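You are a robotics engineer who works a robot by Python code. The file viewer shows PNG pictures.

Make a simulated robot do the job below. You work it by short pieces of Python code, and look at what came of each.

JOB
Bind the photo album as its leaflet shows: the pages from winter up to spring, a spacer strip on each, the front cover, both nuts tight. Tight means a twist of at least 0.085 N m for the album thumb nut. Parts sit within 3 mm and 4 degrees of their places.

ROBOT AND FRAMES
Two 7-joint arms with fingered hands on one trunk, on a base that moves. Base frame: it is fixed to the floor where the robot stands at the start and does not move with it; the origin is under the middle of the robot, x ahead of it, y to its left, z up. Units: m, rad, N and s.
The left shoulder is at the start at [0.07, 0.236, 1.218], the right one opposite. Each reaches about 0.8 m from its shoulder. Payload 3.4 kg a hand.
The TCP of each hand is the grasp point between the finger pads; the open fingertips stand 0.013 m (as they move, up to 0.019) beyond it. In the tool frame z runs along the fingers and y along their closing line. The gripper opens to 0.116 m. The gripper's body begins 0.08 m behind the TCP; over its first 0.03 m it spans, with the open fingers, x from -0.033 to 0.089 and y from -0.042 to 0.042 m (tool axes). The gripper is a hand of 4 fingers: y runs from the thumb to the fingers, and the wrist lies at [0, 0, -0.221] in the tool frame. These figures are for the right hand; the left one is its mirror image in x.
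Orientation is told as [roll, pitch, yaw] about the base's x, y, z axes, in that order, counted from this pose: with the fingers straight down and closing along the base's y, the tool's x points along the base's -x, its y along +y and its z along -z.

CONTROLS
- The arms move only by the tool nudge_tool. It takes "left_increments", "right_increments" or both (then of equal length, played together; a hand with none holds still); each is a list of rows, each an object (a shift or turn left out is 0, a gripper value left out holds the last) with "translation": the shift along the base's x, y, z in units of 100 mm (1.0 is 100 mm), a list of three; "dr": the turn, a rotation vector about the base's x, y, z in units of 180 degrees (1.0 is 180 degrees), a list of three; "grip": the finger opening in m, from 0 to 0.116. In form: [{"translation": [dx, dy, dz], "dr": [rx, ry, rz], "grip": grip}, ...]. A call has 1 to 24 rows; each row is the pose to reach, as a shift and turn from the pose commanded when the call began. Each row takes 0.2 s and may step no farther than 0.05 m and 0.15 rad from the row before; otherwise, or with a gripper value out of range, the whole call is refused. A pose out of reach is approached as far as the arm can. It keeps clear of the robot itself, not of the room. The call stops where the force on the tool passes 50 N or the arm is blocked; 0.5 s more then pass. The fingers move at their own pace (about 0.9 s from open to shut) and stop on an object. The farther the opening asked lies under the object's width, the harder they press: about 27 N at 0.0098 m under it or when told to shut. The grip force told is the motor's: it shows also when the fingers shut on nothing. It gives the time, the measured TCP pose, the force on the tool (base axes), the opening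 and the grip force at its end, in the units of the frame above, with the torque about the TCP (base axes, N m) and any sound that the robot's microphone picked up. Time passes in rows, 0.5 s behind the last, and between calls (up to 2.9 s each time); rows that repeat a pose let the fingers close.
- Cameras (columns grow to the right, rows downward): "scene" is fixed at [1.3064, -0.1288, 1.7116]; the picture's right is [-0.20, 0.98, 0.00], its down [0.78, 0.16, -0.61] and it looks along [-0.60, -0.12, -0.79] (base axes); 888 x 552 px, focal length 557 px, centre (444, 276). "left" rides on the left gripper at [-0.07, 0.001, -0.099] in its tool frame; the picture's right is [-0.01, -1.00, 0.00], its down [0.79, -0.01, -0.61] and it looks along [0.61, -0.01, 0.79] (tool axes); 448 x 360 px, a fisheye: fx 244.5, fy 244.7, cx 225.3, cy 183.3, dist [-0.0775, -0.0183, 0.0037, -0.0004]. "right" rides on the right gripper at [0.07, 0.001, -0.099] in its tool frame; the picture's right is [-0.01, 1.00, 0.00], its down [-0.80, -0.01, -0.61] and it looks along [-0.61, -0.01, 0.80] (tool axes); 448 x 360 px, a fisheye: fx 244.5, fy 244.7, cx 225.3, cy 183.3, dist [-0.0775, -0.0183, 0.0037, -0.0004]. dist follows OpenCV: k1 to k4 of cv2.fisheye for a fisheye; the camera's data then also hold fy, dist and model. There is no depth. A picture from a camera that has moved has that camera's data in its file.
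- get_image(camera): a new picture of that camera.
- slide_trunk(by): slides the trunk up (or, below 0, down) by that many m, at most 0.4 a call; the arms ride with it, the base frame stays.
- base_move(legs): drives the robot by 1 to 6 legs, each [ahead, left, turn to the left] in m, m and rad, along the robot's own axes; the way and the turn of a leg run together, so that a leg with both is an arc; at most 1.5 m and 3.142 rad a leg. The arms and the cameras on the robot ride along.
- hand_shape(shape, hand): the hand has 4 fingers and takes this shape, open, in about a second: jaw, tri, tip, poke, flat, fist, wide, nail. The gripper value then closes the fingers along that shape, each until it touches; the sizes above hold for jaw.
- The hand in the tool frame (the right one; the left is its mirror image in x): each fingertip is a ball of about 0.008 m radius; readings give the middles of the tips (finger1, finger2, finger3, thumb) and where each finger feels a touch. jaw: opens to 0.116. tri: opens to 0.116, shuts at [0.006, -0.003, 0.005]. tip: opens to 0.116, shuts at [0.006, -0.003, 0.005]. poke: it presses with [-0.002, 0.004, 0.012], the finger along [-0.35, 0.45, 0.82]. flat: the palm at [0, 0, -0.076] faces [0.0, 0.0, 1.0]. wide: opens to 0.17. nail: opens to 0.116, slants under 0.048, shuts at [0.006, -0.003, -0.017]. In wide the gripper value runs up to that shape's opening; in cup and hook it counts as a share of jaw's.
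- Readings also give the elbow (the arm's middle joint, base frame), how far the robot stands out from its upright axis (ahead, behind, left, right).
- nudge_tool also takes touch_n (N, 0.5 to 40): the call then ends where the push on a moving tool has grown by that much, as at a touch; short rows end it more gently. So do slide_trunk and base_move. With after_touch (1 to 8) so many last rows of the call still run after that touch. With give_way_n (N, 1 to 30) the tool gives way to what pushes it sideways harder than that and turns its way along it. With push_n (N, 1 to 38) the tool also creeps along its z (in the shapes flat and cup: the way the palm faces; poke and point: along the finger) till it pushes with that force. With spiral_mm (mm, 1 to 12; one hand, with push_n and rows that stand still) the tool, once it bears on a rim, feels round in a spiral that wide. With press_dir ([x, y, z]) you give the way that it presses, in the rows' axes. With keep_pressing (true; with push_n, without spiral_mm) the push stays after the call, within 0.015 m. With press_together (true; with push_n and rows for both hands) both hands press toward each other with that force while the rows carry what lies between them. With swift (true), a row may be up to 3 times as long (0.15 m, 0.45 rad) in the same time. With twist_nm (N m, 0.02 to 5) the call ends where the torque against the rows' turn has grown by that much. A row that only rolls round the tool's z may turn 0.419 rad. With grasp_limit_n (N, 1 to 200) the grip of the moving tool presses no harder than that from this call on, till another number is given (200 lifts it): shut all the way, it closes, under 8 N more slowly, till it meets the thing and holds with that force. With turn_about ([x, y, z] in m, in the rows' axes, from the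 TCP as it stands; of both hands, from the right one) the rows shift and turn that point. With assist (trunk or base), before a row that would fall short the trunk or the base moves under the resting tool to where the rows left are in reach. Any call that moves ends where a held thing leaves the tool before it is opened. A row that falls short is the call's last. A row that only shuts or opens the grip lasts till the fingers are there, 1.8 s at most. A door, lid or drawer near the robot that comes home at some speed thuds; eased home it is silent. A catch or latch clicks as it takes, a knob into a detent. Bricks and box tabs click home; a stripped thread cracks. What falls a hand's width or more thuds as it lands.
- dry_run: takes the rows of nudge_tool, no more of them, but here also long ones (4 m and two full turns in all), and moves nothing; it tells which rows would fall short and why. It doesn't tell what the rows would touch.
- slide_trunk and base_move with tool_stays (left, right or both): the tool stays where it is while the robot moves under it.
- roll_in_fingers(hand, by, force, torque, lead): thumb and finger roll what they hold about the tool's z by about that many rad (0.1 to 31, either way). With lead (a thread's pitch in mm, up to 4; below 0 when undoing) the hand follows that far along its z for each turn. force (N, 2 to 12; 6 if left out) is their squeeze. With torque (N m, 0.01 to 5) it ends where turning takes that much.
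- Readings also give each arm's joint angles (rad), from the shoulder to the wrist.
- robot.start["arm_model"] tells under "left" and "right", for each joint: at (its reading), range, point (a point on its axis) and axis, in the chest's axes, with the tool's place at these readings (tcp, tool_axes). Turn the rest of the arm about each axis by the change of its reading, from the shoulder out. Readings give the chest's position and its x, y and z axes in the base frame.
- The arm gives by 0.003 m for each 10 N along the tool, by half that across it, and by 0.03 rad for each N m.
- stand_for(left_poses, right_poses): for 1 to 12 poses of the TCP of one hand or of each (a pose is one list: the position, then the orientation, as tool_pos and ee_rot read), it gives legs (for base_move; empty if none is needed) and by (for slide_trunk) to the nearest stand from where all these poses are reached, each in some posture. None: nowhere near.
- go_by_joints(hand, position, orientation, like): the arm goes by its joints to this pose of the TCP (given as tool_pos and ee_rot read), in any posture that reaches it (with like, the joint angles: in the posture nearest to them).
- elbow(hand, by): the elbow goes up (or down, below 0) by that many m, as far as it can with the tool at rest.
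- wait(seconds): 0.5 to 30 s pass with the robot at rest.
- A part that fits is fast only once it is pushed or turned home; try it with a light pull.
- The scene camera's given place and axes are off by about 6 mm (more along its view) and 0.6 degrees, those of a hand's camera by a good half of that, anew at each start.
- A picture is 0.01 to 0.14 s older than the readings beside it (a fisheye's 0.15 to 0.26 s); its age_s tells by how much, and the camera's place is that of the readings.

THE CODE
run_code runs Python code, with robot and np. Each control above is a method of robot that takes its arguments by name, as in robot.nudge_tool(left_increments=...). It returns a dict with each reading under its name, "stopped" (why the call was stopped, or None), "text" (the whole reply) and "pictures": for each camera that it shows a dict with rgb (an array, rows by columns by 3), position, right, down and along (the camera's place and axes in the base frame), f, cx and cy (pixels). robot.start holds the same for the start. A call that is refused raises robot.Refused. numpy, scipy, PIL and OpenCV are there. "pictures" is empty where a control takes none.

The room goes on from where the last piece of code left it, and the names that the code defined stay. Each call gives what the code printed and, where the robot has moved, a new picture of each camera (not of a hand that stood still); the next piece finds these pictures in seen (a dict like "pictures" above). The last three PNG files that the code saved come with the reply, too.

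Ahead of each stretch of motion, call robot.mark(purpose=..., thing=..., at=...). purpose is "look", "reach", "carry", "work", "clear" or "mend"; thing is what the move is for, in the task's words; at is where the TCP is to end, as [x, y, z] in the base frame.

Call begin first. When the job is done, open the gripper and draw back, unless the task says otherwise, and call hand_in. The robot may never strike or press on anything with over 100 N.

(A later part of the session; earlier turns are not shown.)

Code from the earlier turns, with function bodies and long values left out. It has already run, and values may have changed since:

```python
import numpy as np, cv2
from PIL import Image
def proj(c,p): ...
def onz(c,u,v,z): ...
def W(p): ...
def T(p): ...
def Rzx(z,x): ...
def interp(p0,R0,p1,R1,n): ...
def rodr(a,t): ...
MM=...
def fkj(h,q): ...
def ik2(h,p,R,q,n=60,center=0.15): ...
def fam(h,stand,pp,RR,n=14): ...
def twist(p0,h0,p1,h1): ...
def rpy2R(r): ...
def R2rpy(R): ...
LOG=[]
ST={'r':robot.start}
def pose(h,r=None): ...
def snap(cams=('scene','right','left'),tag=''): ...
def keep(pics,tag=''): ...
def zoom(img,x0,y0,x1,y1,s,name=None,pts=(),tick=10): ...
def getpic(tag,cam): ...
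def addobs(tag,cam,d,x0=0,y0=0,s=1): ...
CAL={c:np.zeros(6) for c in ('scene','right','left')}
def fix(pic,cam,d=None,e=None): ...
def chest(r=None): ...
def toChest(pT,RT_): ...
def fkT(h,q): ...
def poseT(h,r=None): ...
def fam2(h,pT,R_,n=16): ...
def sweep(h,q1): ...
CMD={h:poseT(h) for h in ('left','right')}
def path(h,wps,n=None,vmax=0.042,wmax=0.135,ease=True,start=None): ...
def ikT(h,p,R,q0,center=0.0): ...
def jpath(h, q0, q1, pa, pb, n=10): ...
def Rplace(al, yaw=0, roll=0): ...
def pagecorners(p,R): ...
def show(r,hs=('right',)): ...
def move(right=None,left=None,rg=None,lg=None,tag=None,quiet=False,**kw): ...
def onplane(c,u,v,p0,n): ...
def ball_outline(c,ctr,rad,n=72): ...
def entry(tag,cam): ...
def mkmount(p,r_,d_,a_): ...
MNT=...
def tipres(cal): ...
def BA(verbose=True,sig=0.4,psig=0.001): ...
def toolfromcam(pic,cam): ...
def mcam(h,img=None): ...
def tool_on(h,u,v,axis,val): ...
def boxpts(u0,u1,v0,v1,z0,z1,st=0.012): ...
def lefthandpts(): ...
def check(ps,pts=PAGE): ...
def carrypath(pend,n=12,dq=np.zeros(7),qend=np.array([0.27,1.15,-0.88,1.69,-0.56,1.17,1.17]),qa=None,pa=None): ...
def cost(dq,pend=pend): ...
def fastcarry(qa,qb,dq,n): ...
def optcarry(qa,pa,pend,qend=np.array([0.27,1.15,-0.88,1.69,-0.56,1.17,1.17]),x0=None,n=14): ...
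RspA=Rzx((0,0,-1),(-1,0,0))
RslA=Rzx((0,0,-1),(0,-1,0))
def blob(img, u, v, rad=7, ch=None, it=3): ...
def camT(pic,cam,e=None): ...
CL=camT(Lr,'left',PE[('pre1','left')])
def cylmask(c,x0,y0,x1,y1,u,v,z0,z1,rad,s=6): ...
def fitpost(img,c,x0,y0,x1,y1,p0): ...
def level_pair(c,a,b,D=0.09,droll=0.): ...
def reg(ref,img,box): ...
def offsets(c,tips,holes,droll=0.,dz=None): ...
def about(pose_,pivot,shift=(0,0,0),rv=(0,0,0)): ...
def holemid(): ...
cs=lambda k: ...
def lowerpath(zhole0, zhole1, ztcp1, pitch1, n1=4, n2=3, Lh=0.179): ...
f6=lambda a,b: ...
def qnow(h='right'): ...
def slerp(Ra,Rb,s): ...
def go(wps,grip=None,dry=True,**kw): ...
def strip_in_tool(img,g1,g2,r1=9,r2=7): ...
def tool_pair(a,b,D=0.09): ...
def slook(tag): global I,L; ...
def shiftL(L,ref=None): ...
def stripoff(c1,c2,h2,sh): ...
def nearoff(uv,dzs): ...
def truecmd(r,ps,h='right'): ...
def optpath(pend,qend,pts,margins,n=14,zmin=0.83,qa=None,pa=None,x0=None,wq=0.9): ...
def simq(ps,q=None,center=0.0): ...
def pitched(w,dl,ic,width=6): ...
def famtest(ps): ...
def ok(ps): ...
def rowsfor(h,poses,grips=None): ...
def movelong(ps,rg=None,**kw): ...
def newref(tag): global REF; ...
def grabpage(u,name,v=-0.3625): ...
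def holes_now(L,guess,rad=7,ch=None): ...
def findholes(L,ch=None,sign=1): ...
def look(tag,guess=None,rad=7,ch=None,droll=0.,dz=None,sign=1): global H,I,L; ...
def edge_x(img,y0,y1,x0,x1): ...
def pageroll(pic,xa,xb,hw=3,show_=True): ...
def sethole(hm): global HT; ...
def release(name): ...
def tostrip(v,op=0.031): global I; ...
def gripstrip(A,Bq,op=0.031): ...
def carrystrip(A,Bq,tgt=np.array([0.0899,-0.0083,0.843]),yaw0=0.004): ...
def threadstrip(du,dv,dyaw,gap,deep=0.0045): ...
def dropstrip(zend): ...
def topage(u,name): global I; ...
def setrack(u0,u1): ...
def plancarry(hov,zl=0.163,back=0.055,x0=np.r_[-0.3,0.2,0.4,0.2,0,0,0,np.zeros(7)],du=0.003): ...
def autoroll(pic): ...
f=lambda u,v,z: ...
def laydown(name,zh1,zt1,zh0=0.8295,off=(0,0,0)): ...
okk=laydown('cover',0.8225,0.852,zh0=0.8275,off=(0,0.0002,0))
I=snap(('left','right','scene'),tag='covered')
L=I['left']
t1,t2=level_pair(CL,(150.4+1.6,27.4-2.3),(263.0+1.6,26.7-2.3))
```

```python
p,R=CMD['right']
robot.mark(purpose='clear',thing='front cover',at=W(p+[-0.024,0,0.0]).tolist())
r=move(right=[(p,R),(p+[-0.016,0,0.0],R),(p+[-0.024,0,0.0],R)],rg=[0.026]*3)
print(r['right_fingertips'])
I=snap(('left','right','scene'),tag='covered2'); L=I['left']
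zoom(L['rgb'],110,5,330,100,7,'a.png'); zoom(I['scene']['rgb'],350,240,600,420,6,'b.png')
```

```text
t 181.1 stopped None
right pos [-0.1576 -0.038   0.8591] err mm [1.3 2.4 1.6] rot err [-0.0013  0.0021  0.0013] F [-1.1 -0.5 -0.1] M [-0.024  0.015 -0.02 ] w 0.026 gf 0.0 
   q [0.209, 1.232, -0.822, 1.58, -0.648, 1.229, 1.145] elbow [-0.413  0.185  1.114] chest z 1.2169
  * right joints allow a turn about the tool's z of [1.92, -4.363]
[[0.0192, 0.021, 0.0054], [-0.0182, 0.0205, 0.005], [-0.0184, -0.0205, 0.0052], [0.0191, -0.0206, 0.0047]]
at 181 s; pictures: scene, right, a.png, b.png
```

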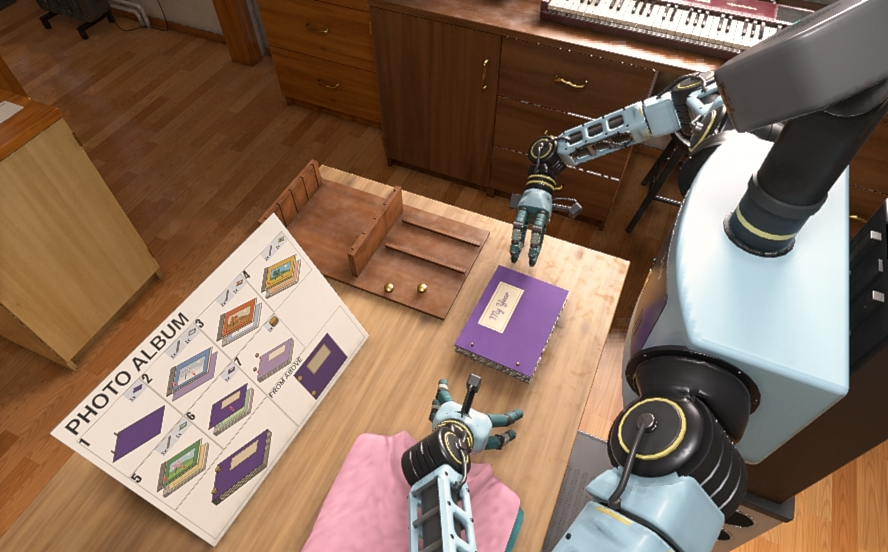

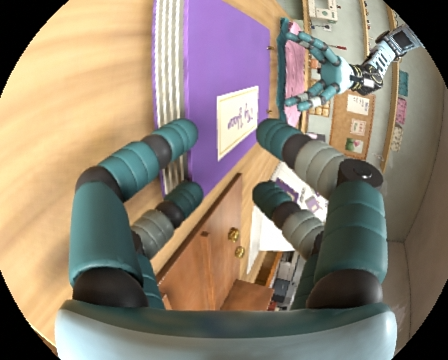

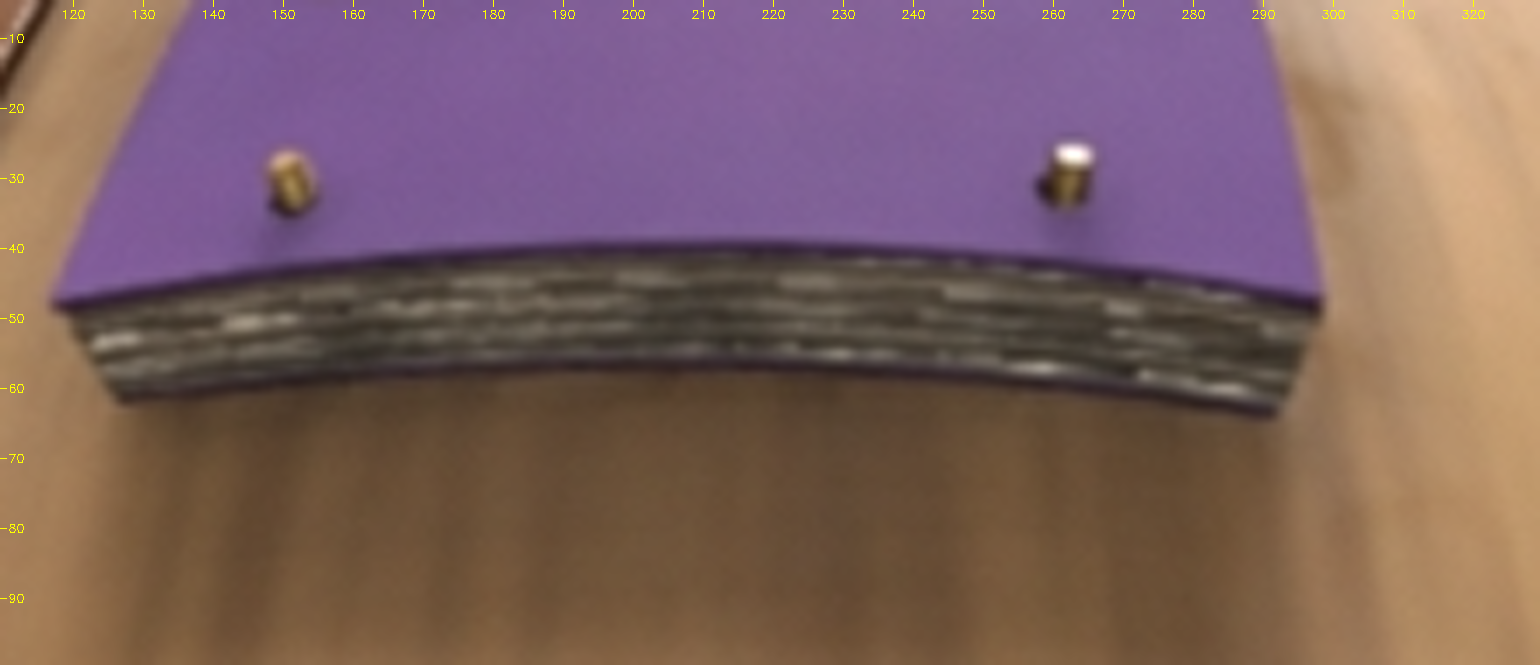

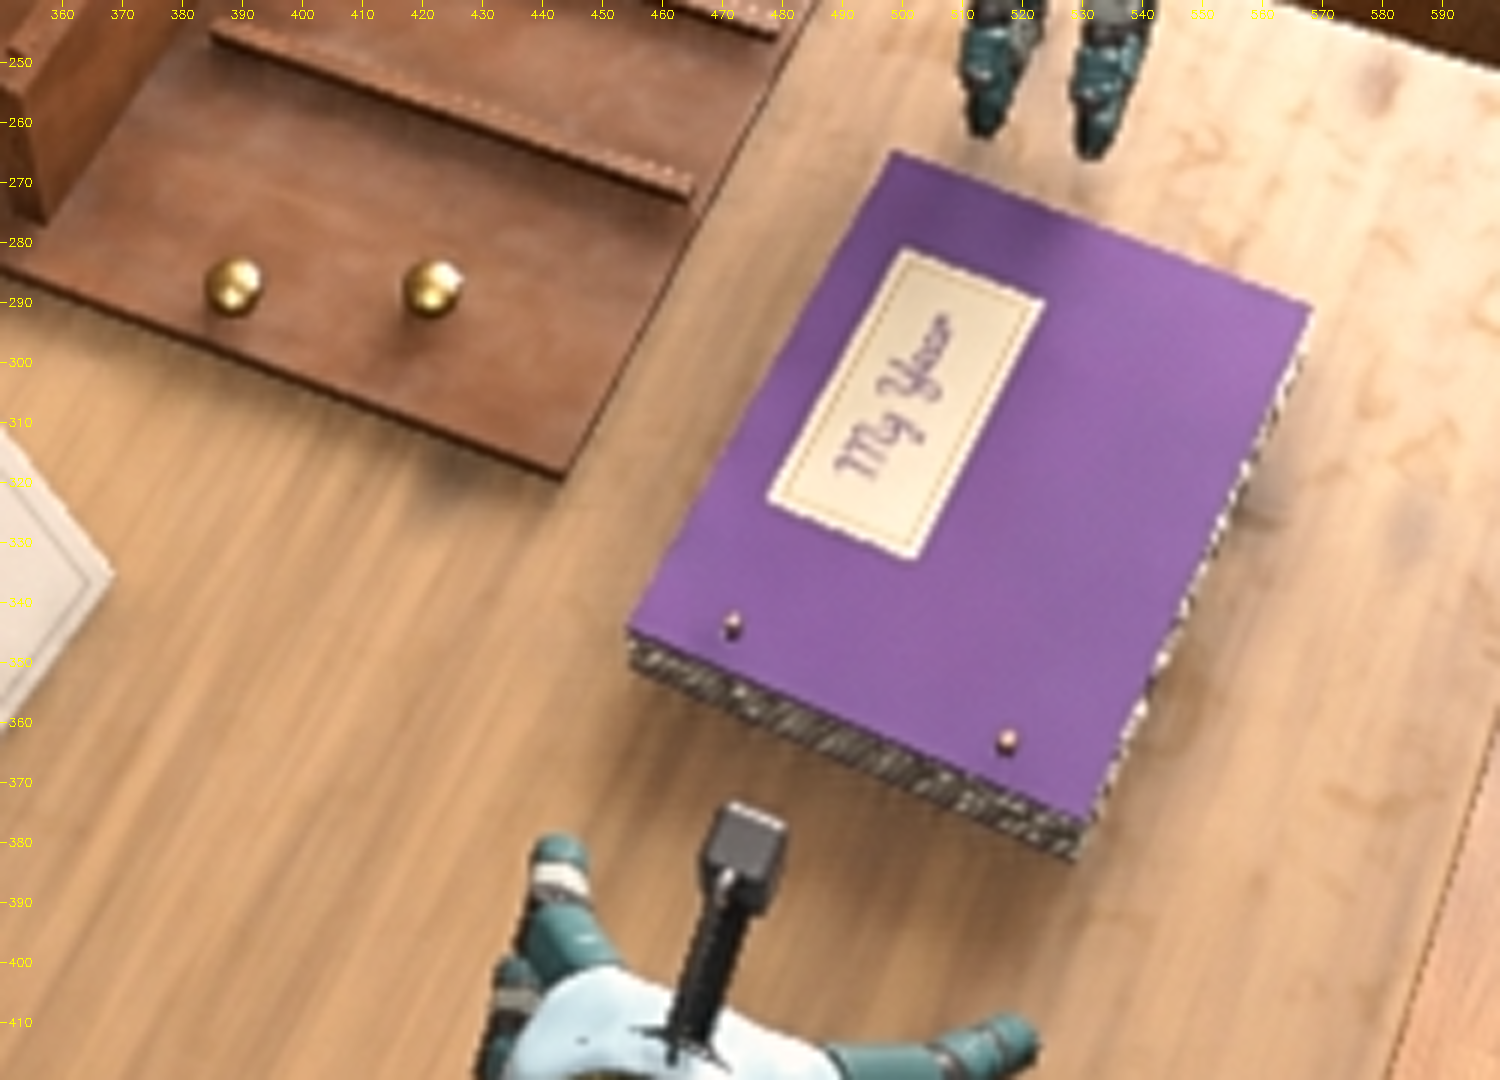

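```python
print([ (i,e['cam'],e['tag']) for i,e in enumerate(LOG) if e['cam']!='scene'][:80])
Image.fromarray(L['rgb']).resize((896,720)).save('a.png')
zoom(I['scene']['rgb'],170,300,370,520,5,'b.png',tick=20)
zoom(I['right']['rgb'],215,215,265,270,16,'c.png')
```

```text
[(1, 'right', 'start'), (2, 'left', 'start'), (4, 'right', 'arc'), (5, 'left', 'arc'), (7, 'right', 'stand'), (8, 'left', 'stand'), (10, 'right', 'pre1'), (11, 'left', 'pre1'), (13, 'right', 'in1'), (14, 'right', 'tmp'), (16, 'right', 'lift1'), (18, 'right', 'hov1'), (19, 'left', 'hov1'), (21, 'right', 'hov1b'), (22, 'left', 'hov1b'), (23, 'left', 'hov1c'), (24, 'right', 'hov1c'), (25, 'left', 'hov1d'), (26, 'right', 'hov1d'), (27, 'left', 'hov1e'), (28, 'right', 'hov1e'), (29, 'left', 'low1'), (30, 'left', 'rel1'), (31, 'right', 's4pre'), (32, 'right', 's4grip'), (33, 'right', 's4hov'), (34, 'left', 's4hov'), (35, 'right', 's4b'), (36, 'left', 's4b'), (37, 'right', 's4c'), (38, 'left', 's4c'), (39, 'right', 's4d'), (40, 'left', 's4d'), (41, 'right', 'pre2'), (42, 'left', 'ref2'), (43, 'left', 'hov2'), (44, 'right', 'hov2'), (45, 'left', 'hov2b'), (46, 'right', 'hov2b'), (47, 'left', 'hov2c'), (48, 'right', 'hov2c'), (49, 'left', 'low'), (50, 'left', 'rel2'), (51, 'right', 'spre'), (52, 'left', 'ref2s'), (53, 'right', 'sgrip'), (54, 'right', 's3b'), (55, 'left', 's3b'), (56, 'right', 's3c'), (57, 'left', 's3c'), (58, 'right', 's3d'), (59, 'left', 's3d'), (60, 'right', 'pre'), (61, 'left', 'ref3'), (62, 'left', 'hov3'), (63, 'right', 'hov3'), (64, 'left', 'hov3b'), (65, 'right', 'hov3b'), (66, 'left', 'hov3c'), (67, 'right', 'hov3c'), (68, 'left', 'low'), (69, 'left', 'rel3'), (70, 'right', 'spre'), (71, 'left', 'ref3s'), (72, 'right', 'sgrip'), (73, 'right', 's2b'), (74, 'left', 's2b'), (75, 'right', 's2c'),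 (76, 'left', 's2c'), (77, 'right', 'pre'), (78, 'left', 'ref4'), (79, 'left', 'hov4'), (80, 'right', 'hov4'), (81, 'left', 'hov4c'), (82, 'right', 'hov4c'), (83, 'left', 'hov4d'), (84, 'right', 'hov4d'), (85, 'left', 'hov4e'), (86, 'right', 'hov4e'), (87, 'left', 'low')]
at 181 s; pictures: a.png, b.png, c.png
```

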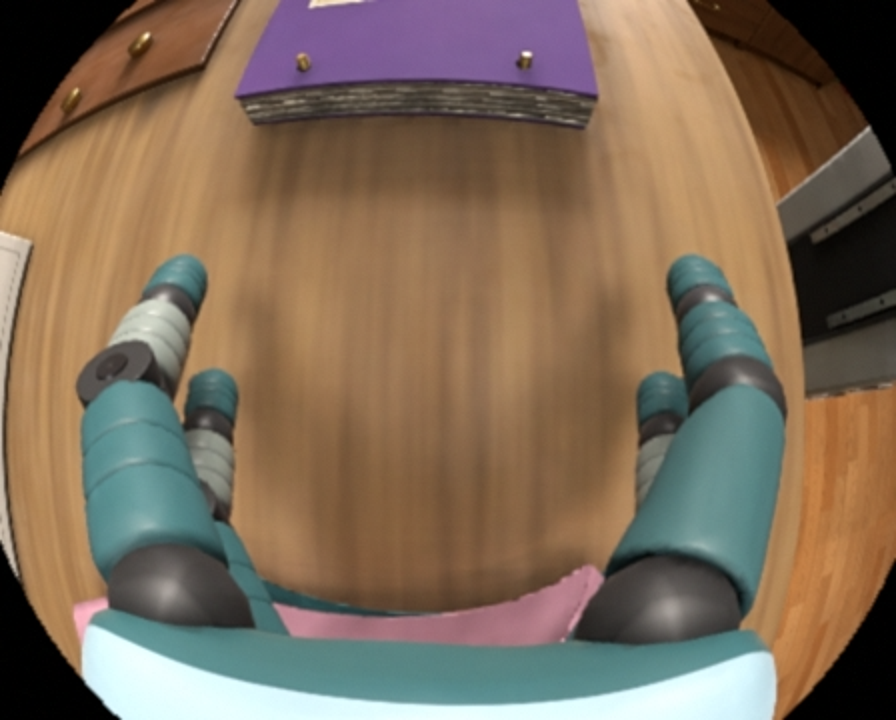

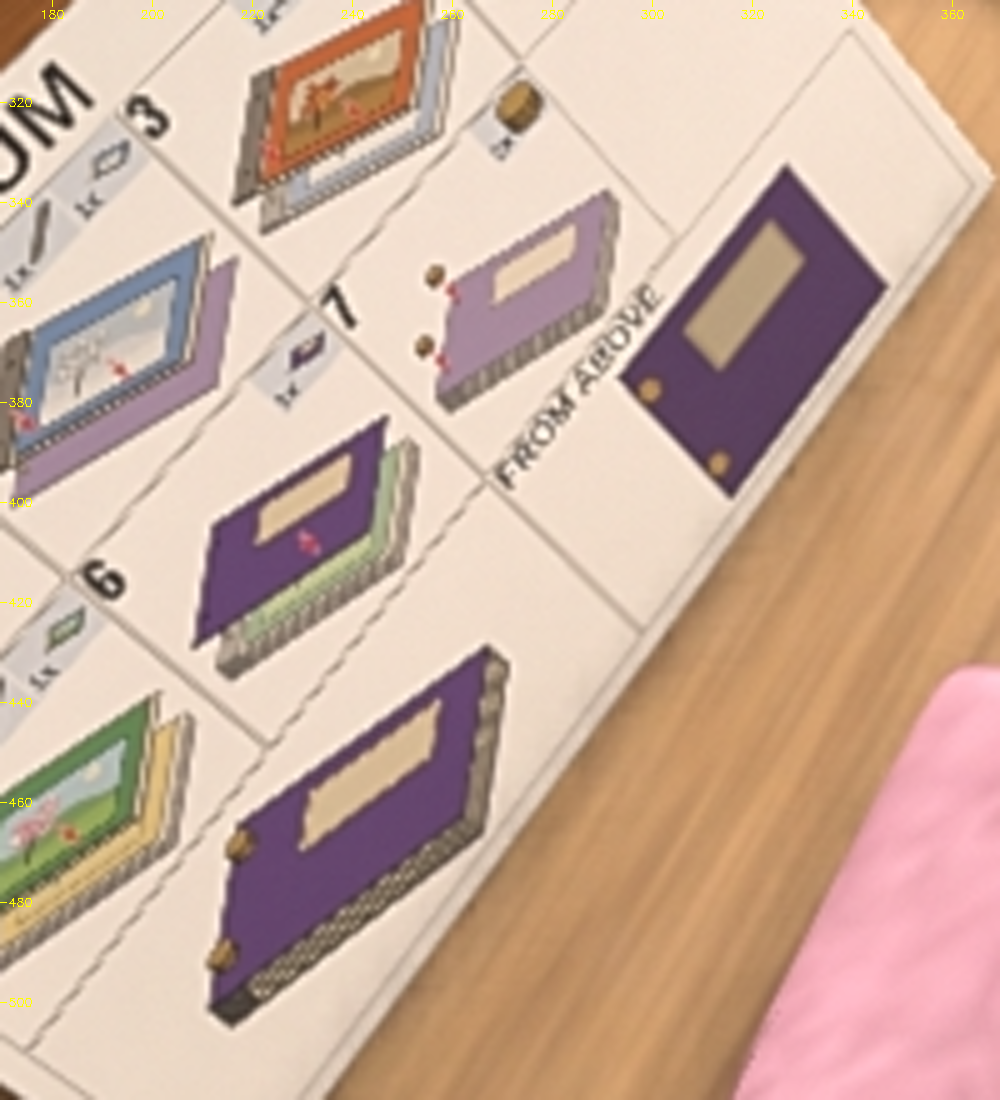

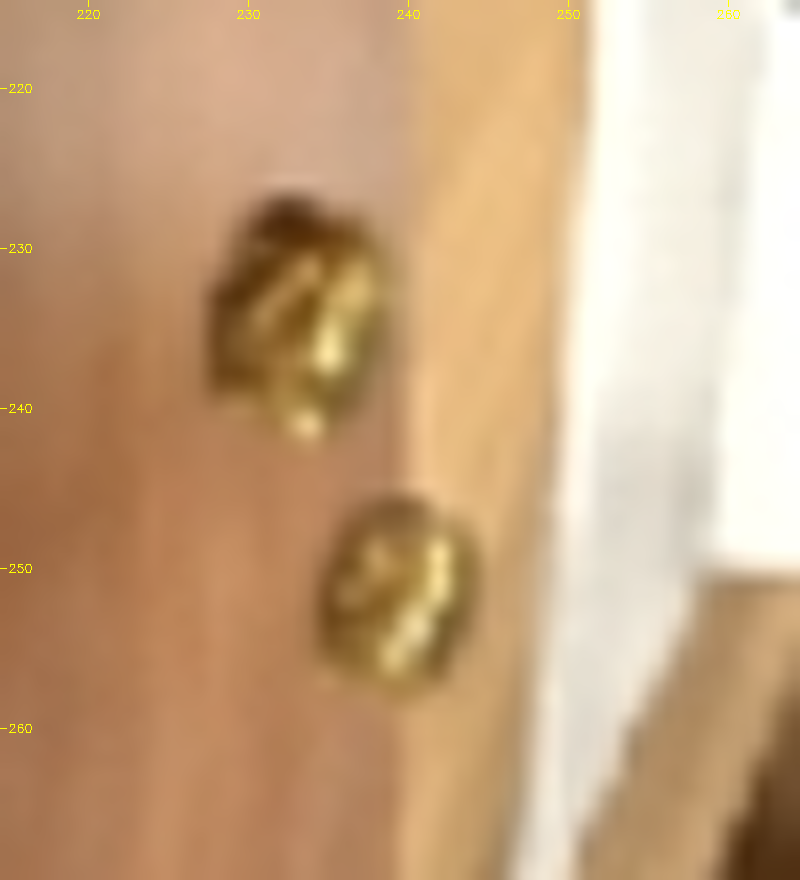

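```python
NUT=[np.array([-0.003,-0.264,0.8095]),np.array([-0.030,-0.203,0.8095])]
c=[]
for i,e in enumerate(LOG):
    if e['cam']=='right' and i>8:
        cc=camT(e['pic'],'right')
        for k,n in enumerate(NUT):
            d=np.linalg.norm(cc['position']-n); px=proj(cc,n)
            if 25<px[0]<420 and 25<px[1]<335: c.append((round(d,3),i,k,px.round(1)))
c.sort(key=lambda x:x[0]); print(c[:12])
tiles=[]
for d,i,k,px in c[:12]:
    x,y=int(px[0]),int(px[1]); tiles.append(zoom(LOG[i]['pic']['rgb'],x-22,y-22,x+22,y+22,8))
Image.fromarray(np.vstack([np.hstack(tiles[j*4:j*4+4]) for j in range(3)])).save('a.png')
for j in robot.start['arm_model']['left']['joints'] if 'joints' in robot.start['arm_model']['left'] else []: print(j)
print(robot.start['arm_model']['left'])
```

```text
[(np.float64(0.077), 13, 1, array([104.8, 260. ])), (np.float64(0.079), 14, 1, array([108.7, 250.7])), (np.float64(0.211), 53, 1, array([233. , 275.4])), (np.float64(0.214), 32, 1, array([180.2, 273.9])), (np.float64(0.217), 72, 1, array([285.9, 273.8])), (np.float64(0.22), 91, 1, array([294.4, 271.4])), (np.float64(0.226), 51, 1, array([231.6, 248.8])), (np.float64(0.23), 31, 1, array([182.7, 249.8])), (np.float64(0.232), 70, 1, array([284.2, 246.4])), (np.float64(0.233), 89, 1, array([285.6, 248. ])), (np.float64(0.234), 72, 0, array([216.1, 288.9])), (np.float64(0.236), 91, 0, array([225.6, 288.1]))]
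{'at': [1.49138, 0.05009, -1.37113, 1.53711, -1.65998, 1.76226, -0.10018], 'range': [[-1.15192, 2.96706], [-0.40143, 2.56563], [-2.56563, 2.56563], [0.03491, 2.51327], [-2.86234, 2.86234], [-2.00713, 2.00713], [-3.00197, 3.00197]], 'point': [[0.0674, 0.1712, 0.0], [0.0674, 0.2381, -0.0001], [0.1491, 0.2422, -0.0065], [0.3416, 0.2237, -0.0156], [0.3795, 0.1312, 0.0007], [0.3997, -0.0703, 0.0405], [0.3999, -0.0704, -0.0145]], 'axis': [[0.0, -1.0, 0.0016], [0.0771, 0.0016, 0.997], [-0.9958, -0.0499, 0.0771], [-0.0657, -0.1998, -0.9776], [-0.0976, 0.9763, -0.1929], [0.995, 0.1003, 0.0039], [-0.0041, 0.0022, 1.0]], 'slides': [False, False, False, False, False, False, False], 'tcp': [0.4006, -0.0708, -0.1809], 'tool_axes': [[-1.0, -0.0002, -0.0041], [-0.0002, 1.0, -0.0022], [0.0041, -0.0022, -1.0]]}
at 181 s; pictures: a.png
```

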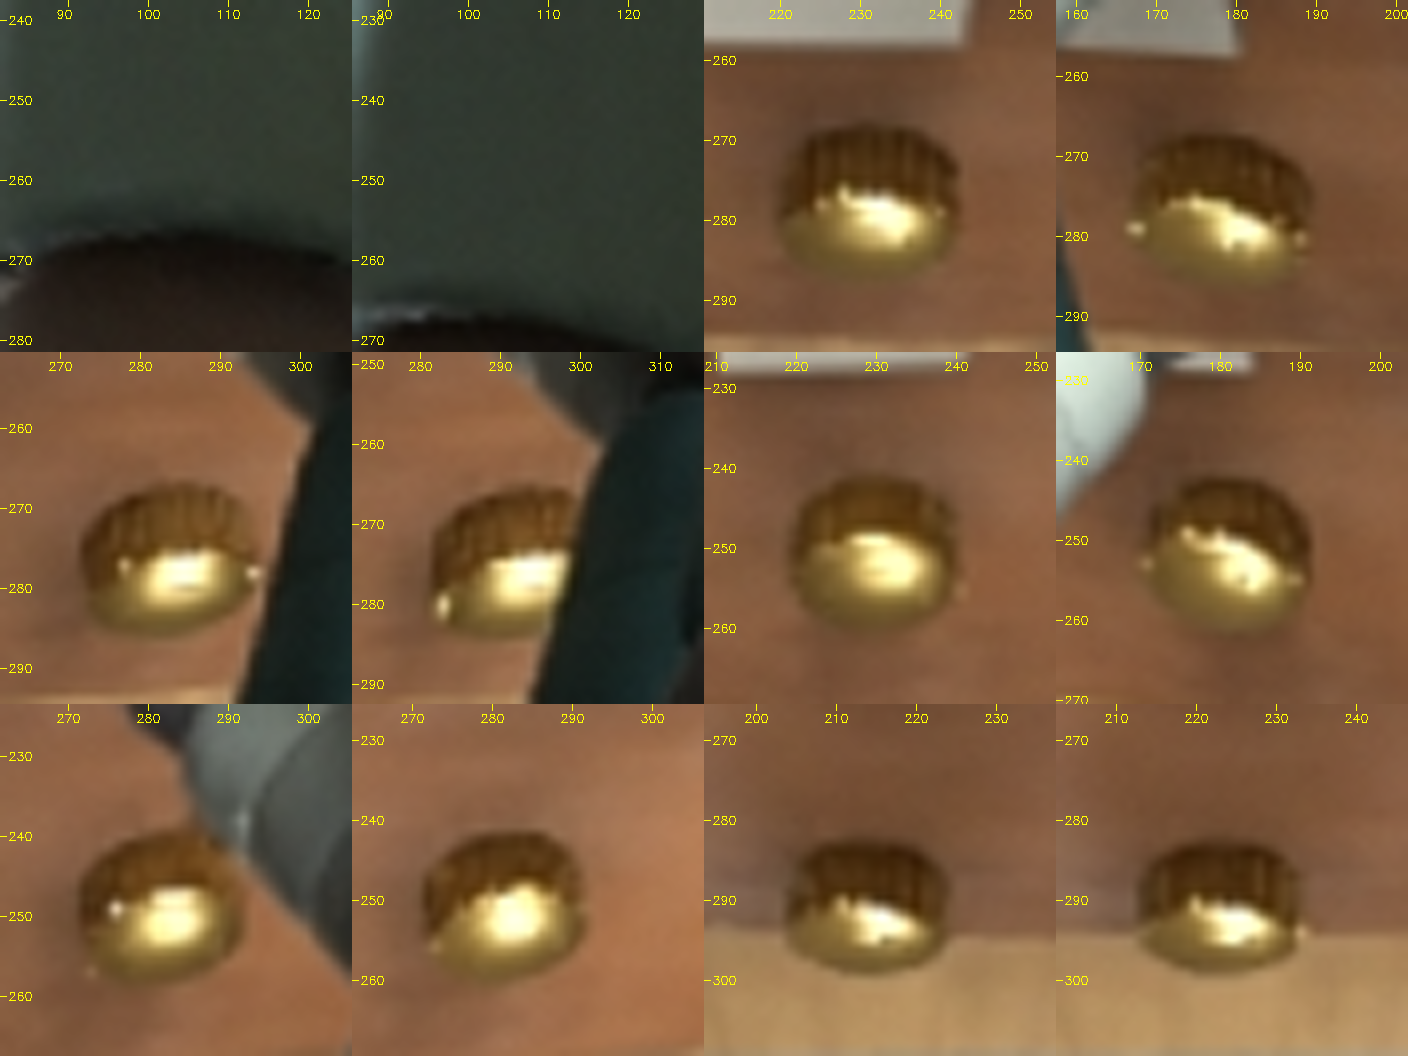

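```python
def Rdown(a): a=np.radians(a); return Rzx((0,0,-1),(np.cos(a),np.sin(a),0))
def simh(h,ps,q=None,start=None):
    q=qnow(h) if q is None else q; pa=start or CMD[h]; out=[]
    for p,R in ps:
        for a,b in interp(*pa,p,R,3):
            aa,bb=toChest(a,b); q,e,_=ik2(h,aa,bb,q,n=10,center=0.0)
        pa=(p,R); out.append(np.r_[q,e])
    return np.array(out)
def okh(**kw):
    t=robot.dry_run(**{h+'_increments':rowsfor(h,ps) for h,ps in kw.items()})['text']; return 'ok' if 'every row is in reach' in t else t[:600]
P1=np.array([0.0576,-0.058,0.832]); P2=np.array([0.0616,0.032,0.832])
for a in (-45,0,30,60,90,135):
    ps=path('left',[((0.12,-0.09,0.885),slerp(CMD['left'][1],Rdown(a),0.45)),((-0.03,-0.203,0.85),Rdown(a))])
    s=simh('left',ps); q=s[-1,:7]
    print(a,len(ps),okh(left=ps),'nut2',s[-1].round(2))
    for nm,pp in (('nut1',NUT[0]),('p1',P1),('p2',P2)):
        s2=simh('left',path('left',[(pp,Rdown(a))],start=ps[-1]),q,ps[-1]); print('    ',nm,s2[-1].round(2))
print(CAL)
print(MNT['left']['position'],mcam('left')['position'])
```

```text
-45 10 ok nut2 [ 1.28 -0.36 -1.66  0.54 -1.73  1.35 -2.98  0.  ]
     nut1 [ 1.2  -0.38 -1.71  0.05 -1.64  1.25 -2.98  0.09]
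     p1 [ 1.28  0.23 -1.8   1.73 -1.9   1.34 -2.36  0.  ]
     p2 [ 1.25  0.24 -1.87  2.   -2.02  1.38 -2.07  0.  ]
0 9 ok nut2 [ 1.26 -0.36 -1.62  0.54 -1.78  1.36 -2.21  0.  ]
     nut1 [ 1.19 -0.38 -1.6   0.05 -1.75  1.25 -2.53  0.07]
     p1 [ 1.23  0.24 -1.75  1.73 -1.95  1.38 -1.59  0.  ]
     p2 [ 1.19  0.25 -1.83  2.   -2.05  1.43 -1.31  0.  ]
30 9 ok nut2 [ 1.24 -0.36 -1.57  0.54 -1.84  1.37 -1.69  0.  ]
     nut1 [ 1.19 -0.38 -1.56  0.05 -1.8   1.25 -2.01  0.07]
     p1 [ 1.17  0.25 -1.69  1.73 -1.99  1.43 -1.08  0.  ]
     p2 [ 1.13  0.27 -1.77  2.   -2.09  1.48 -0.81  0.  ]
60 11 ok nut2 [ 1.22 -0.36 -1.5   0.54 -1.91  1.39 -1.17  0.  ]
     nut1 [ 1.19 -0.38 -1.51  0.05 -1.86  1.25 -1.49  0.07]
     p1 [ 1.1   0.26 -1.62  1.73 -2.05  1.49 -0.59  0.  ]
     p2 [ 1.04  0.28 -1.71  2.   -2.15  1.54 -0.33  0.  ]
90 14 ok nut2 [ 1.19 -0.37 -1.41  0.54 -2.01  1.42 -0.66  0.  ]
     nut1 [ 1.19 -0.38 -1.44  0.05 -1.93  1.26 -0.96  0.07]
     p1 [ 1.01  0.26 -1.52  1.73 -2.13  1.56 -0.11  0.  ]
     p2 [ 0.94  0.29 -1.62  2.   -2.22  1.62  0.14  0.  ]
135 19 ok nut2 [ 1.13 -0.38 -1.23  0.54 -2.21  1.46  0.1   0.  ]
     nut1 [ 1.13 -0.24 -1.33  0.45 -2.12  1.35 -0.    0.11]
     p1 [ 0.81  0.23 -1.34  1.73 -2.29  1.7   0.58  0.  ]
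     p2 [ 0.71  0.28 -1.44  2.   -2.38  1.77  0.8   0.  ]
{'scene': array([-0.0042,  0.0022,  0.007 ,  0.0055,  0.0008, -0.0037]), 'right': array([-0.0009,  0.001 ,  0.0017,  0.0002, -0.0029, -0.0074]), 'left': array([ 0.0049, -0.0008,  0.0056,  0.004 ,  0.0004,  0.0003])}
[-0.07   0.001 -0.099] [-0.0673 -0.0039 -0.094 ]
at 181 s; pictures: scene
```

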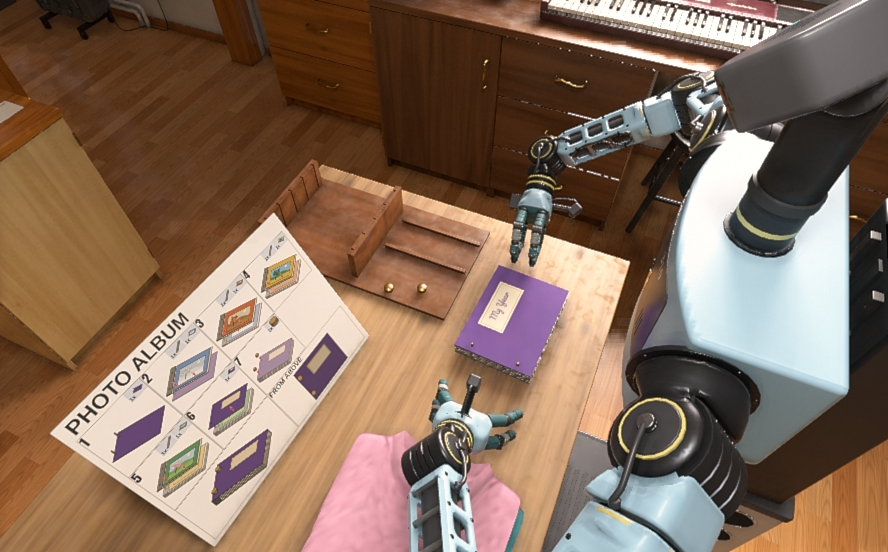

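```python
print(RspA.round(3),RslA.round(3))
hovN=np.array([-0.026,-0.203,0.852])
for a in (150,180,210,240):
    ps=path('right',[((-0.125,-0.105,0.882),slerp(CMD['right'][1],Rdown(a),0.5)),(hovN,Rdown(a))])
    s=simh('right',ps); q=s[-1,:7]
    print(a,len(ps),okh(right=ps),'nut2',s[-1].round(2))
    for nm,pp in (('nut1',NUT[0]),('p1',P1),('p2',P2)):
        s2=simh('right',path('right',[(pp,Rdown(a))],start=ps[-1]),q,ps[-1]); print('    ',nm,s2[-1].round(2))
print(MM['right']['rg'].round(2).tolist())
Lpost=L
tiles=[zoom(L['rgb'],x-12,16,x+12,42,24,tick=2) for x in (151,262)]
Image.fromarray(np.hstack(tiles)).save('a.png')
```

```text
[[-1.  0.  0.]
 [ 0.  1.  0.]
 [ 0.  0. -1.]] [[ 0. -1.  0.]
 [-1. -0.  0.]
 [ 0. -0. -1.]]
150 13 ok nut2 [ 1.04  0.45 -1.27  1.43 -2.05  1.55  1.44  0.  ]
     nut1 [ 1.08  0.15 -1.29  0.85 -2.06  1.4   1.21  0.  ]
     p1 [ 0.88  0.39 -1.4   1.85 -2.21  1.63  1.9   0.  ]
     p2 [ 0.79  0.42 -1.49  2.1  -2.32  1.7   2.13  0.  ]
180 15 ok nut2 [ 1.04  0.45 -1.28  1.43 -2.04  1.55  0.92  0.  ]
     nut1 [ 1.09  0.15 -1.3   0.85 -2.06  1.4   0.68  0.  ]
     p1 [ 0.89  0.39 -1.41  1.85 -2.2   1.62  1.38  0.  ]
     p2 [ 0.79  0.42 -1.5   2.1  -2.31  1.69  1.61  0.  ]
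210 18 ok nut2 [ 1.04  0.45 -1.28  1.43 -2.04  1.54  0.39  0.  ]
     nut1 [ 1.09  0.15 -1.3   0.85 -2.05  1.4   0.16  0.  ]
     p1 [ 0.89  0.4  -1.41  1.85 -2.2   1.62  0.86  0.  ]
     p2 [ 0.8   0.42 -1.5   2.1  -2.31  1.69  1.09  0.  ]
240 21 ok nut2 [ 1.05  0.45 -1.29  1.43 -2.04  1.54 -0.13  0.  ]
     nut1 [ 1.09  0.15 -1.31  0.85 -2.05  1.39 -0.36  0.  ]
     p1 [ 0.9   0.4  -1.42  1.85 -2.2   1.62  0.34  0.  ]
     p2 [ 0.8   0.42 -1.51  2.1  -2.31  1.69  0.57  0.  ]
[[-1.15, 2.97], [-0.4, 2.57], [-2.57, 2.57], [0.03, 2.51], [-2.86, 2.86], [-2.01, 2.01], [-3.0, 3.0]]
at 181 s; pictures: scene, a.png
```

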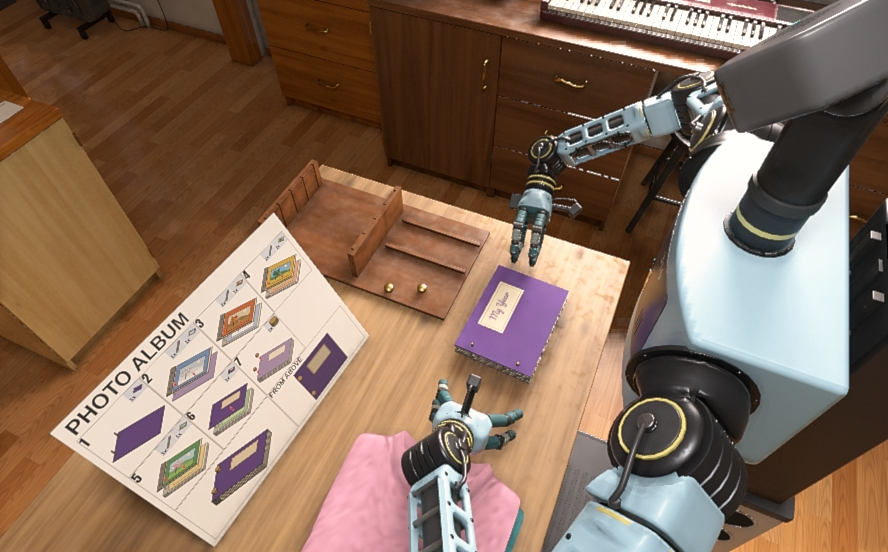

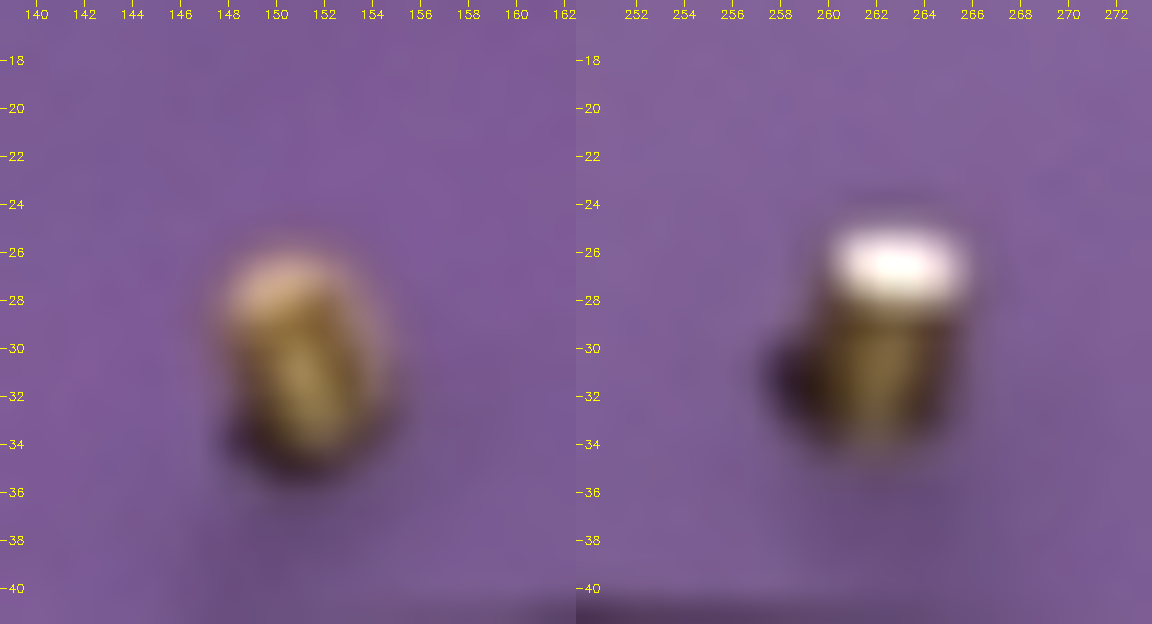

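```python
RN=Rdown(180); hovN=np.array([-0.026,-0.203,0.862])
robot.mark(purpose='reach',thing='thumb nut',at=W([-0.026,-0.203,0.812]).tolist())
ps=path('right',[((-0.125,-0.11,0.89),slerp(CMD['right'][1],RN,0.55)),(hovN,RN)])
g=list(np.interp(np.arange(len(ps)),[0,len(ps)*0.45,len(ps)-1],[0.026,0.035,0.116]))
# lowest fingertip height along the way
print([round(float((p+R@[0,-(w/2+0.008),0.005])[2])-0.008,3) for (p,R),w in zip(ps,g)],okh(right=ps))
r=move(right=ps,rg=g)
r=robot.hand_shape(shape='nail',hand='right'); ST['r']=r; show(r); print(r['right_fingertips'])
I=snap(('right',),'nuthov'); zoom(I['right']['rgb'],0,0,448,360,2,'a.png',tick=20)
```

```text
[0.833, 0.841, 0.847, 0.852, 0.857, 0.86, 0.863, 0.864, 0.863, 0.861, 0.859, 0.857, 0.854, 0.851, 0.849] ok
t 185.2 stopped None
right pos [-0.025  -0.2003  0.8623] err mm [1.  2.7 0.3] rot err [0.002  0.002  0.0007] F [0.6 0.5 1.8] M [ 0.004 -0.02   0.01 ] w 0.1156 gf 0.0 
   q [1.042, 0.461, -1.26, 1.482, -2.046, 1.581, 0.944] elbow [-0.257  0.     1.094] chest z 1.2171
  * right joints allow a turn about the tool's z of [2.443, -4.014]
t 186.1 stopped None
right pos [-0.025  -0.2003  0.8622] err mm [1.  2.7 0.2] rot err [0.003  0.002  0.0007] F [ 0.7  0.8 -0.1] M [-0.008 -0.012  0.   ] w 0.1156 gf 0.2 
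   q [1.042, 0.461, -1.26, 1.482, -2.044, 1.581, 0.944] elbow [-0.257  0.     1.094] chest z 1.2171
[[0.019, 0.0649, 0.0056], [-0.0181, 0.0657, 0.0048], [-0.019, -0.0662, 0.0041], [0.019, -0.0667, 0.0051]]
at 186 s; pictures: scene, right, a.png
```

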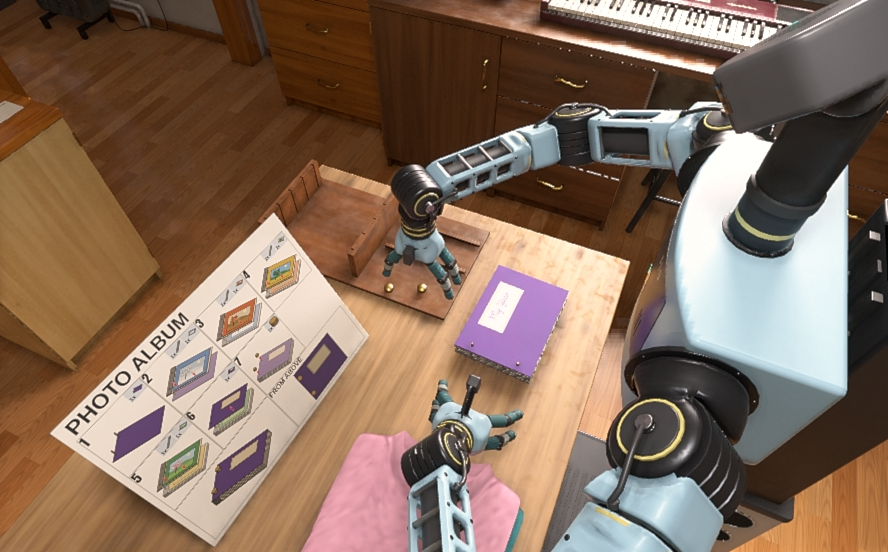

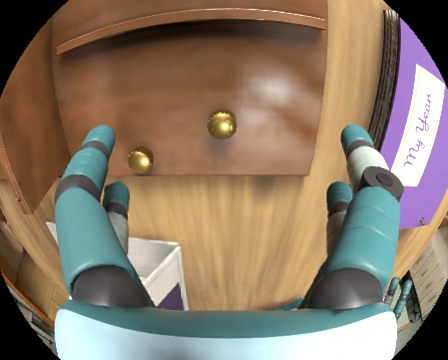

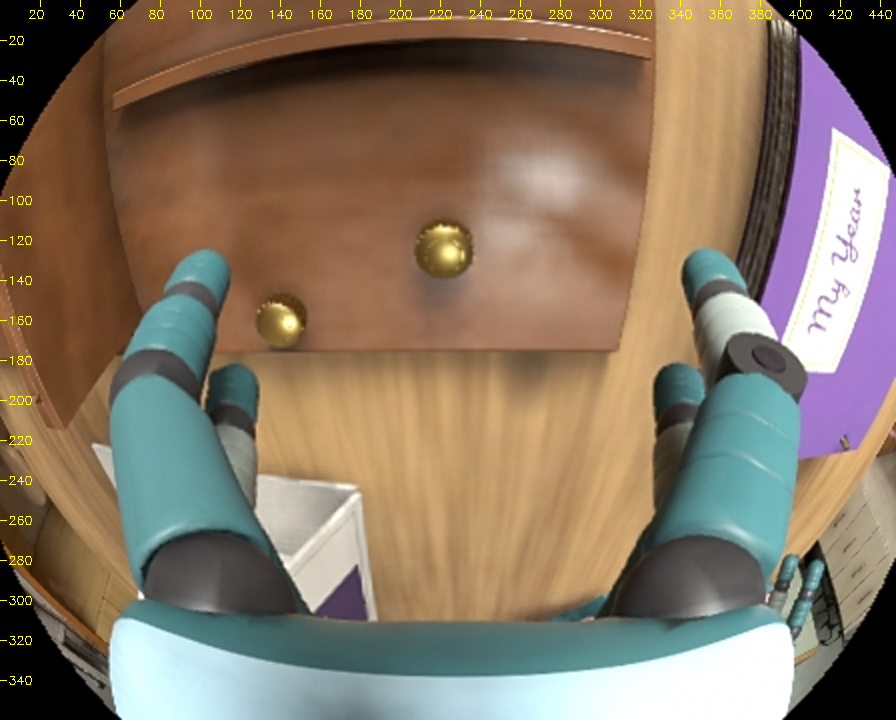

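```python
def cylpts(c,r,h,ax=np.array([0,0,1.]),n=60):
    a=np.linspace(0,2*np.pi,n); e=np.c_[np.cos(a),np.sin(a),0*a]*r
    return c+e, c+e+ax*h
def overlay(img,cam,curves,box,s,name=None,tick=10):
    z=zoom(img,*box,s,tick=tick)
    for cv,col in curves:
        q=(proj(cam,cv)-box[:2]+.5)*s-.5
        cv2.polylines(z,[np.round(q*16).astype(np.int32)],False,col,1,cv2.LINE_AA,4)
    if name: Image.fromarray(z).save(name)
    return z
pic=I['right']; cam=camT(pic,'right'); tp,tR=toolfromcam(pic,'right'); print(tp)
n2=onz(cam,221.8,124.3,0.8095); n1=onz(cam,140.3,160.2,0.8095); print(n2,n1,(n2-tp)@tR)
t=[]
for n,(x,y) in ((n2,(222,124)),(n1,(140,160))):
    a,b=cylpts(n-[0,0,0.005],0.009,0.010)
    t.append(overlay(pic['rgb'],cam,[(a,(255,0,0)),(b,(0,255,0))],(x-25,y-25,x+25,y+25),14))
Image.fromarray(np.hstack(t)).save('a.png')
```

```text
[-0.0231 -0.2017  0.8616]
[-0.0263 -0.2052  0.8095] [ 0.0009 -0.2678  0.8095] [ 0.0032 -0.0035  0.0521]
at 186 s; pictures: a.png
```

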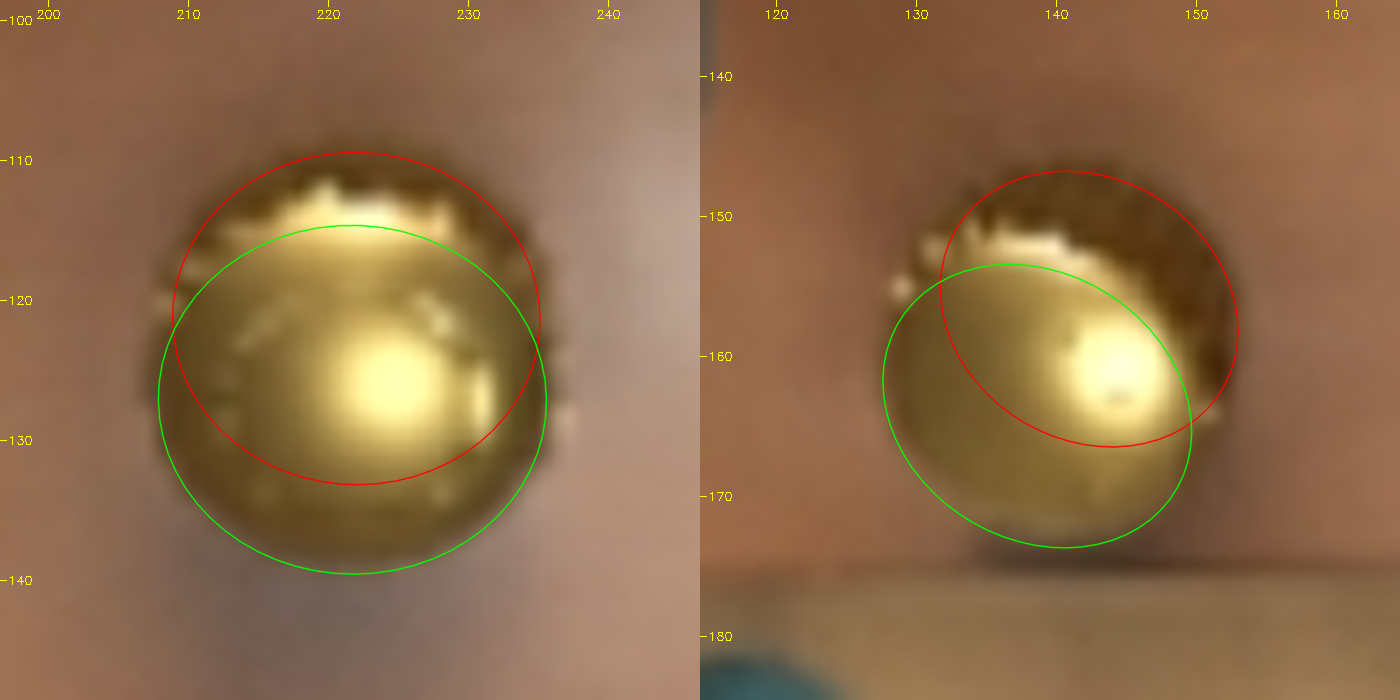

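```python
tg=np.array([-0.0235,-0.2035,0.831])
ps=path('right',[(tg,RN)],n=4)
r=move(right=ps,rg=[0.085,0.055,0.03,0.03]); print(r['right_fingertips'])
I=snap(('right',),'nutpre'); zoom(I['right']['rgb'],130,60,330,260,5,'a.png')
```

```text
t 187.4 stopped None
right pos [-0.022  -0.2013  0.8319] err mm [1.5 2.2 0.9] rot err [0.003  0.002  0.0007] F [ 0.4  0.7 -0.1] M [0.037 0.019 0.01 ] w 0.0395 gf 0.1 
   q [1.005, 0.431, -1.29, 1.415, -2.079, 1.515, 0.925] elbow [-0.248  0.002  1.086] chest z 1.2171
  * right joints allow a turn about the tool's z of [2.443, -4.014]
[[0.0193, 0.0257, -0.0169], [-0.019, 0.0253, -0.0156], [-0.0191, -0.0256, -0.0153], [0.0197, -0.026, -0.0162]]
at 188 s; pictures: scene, right, a.png
```

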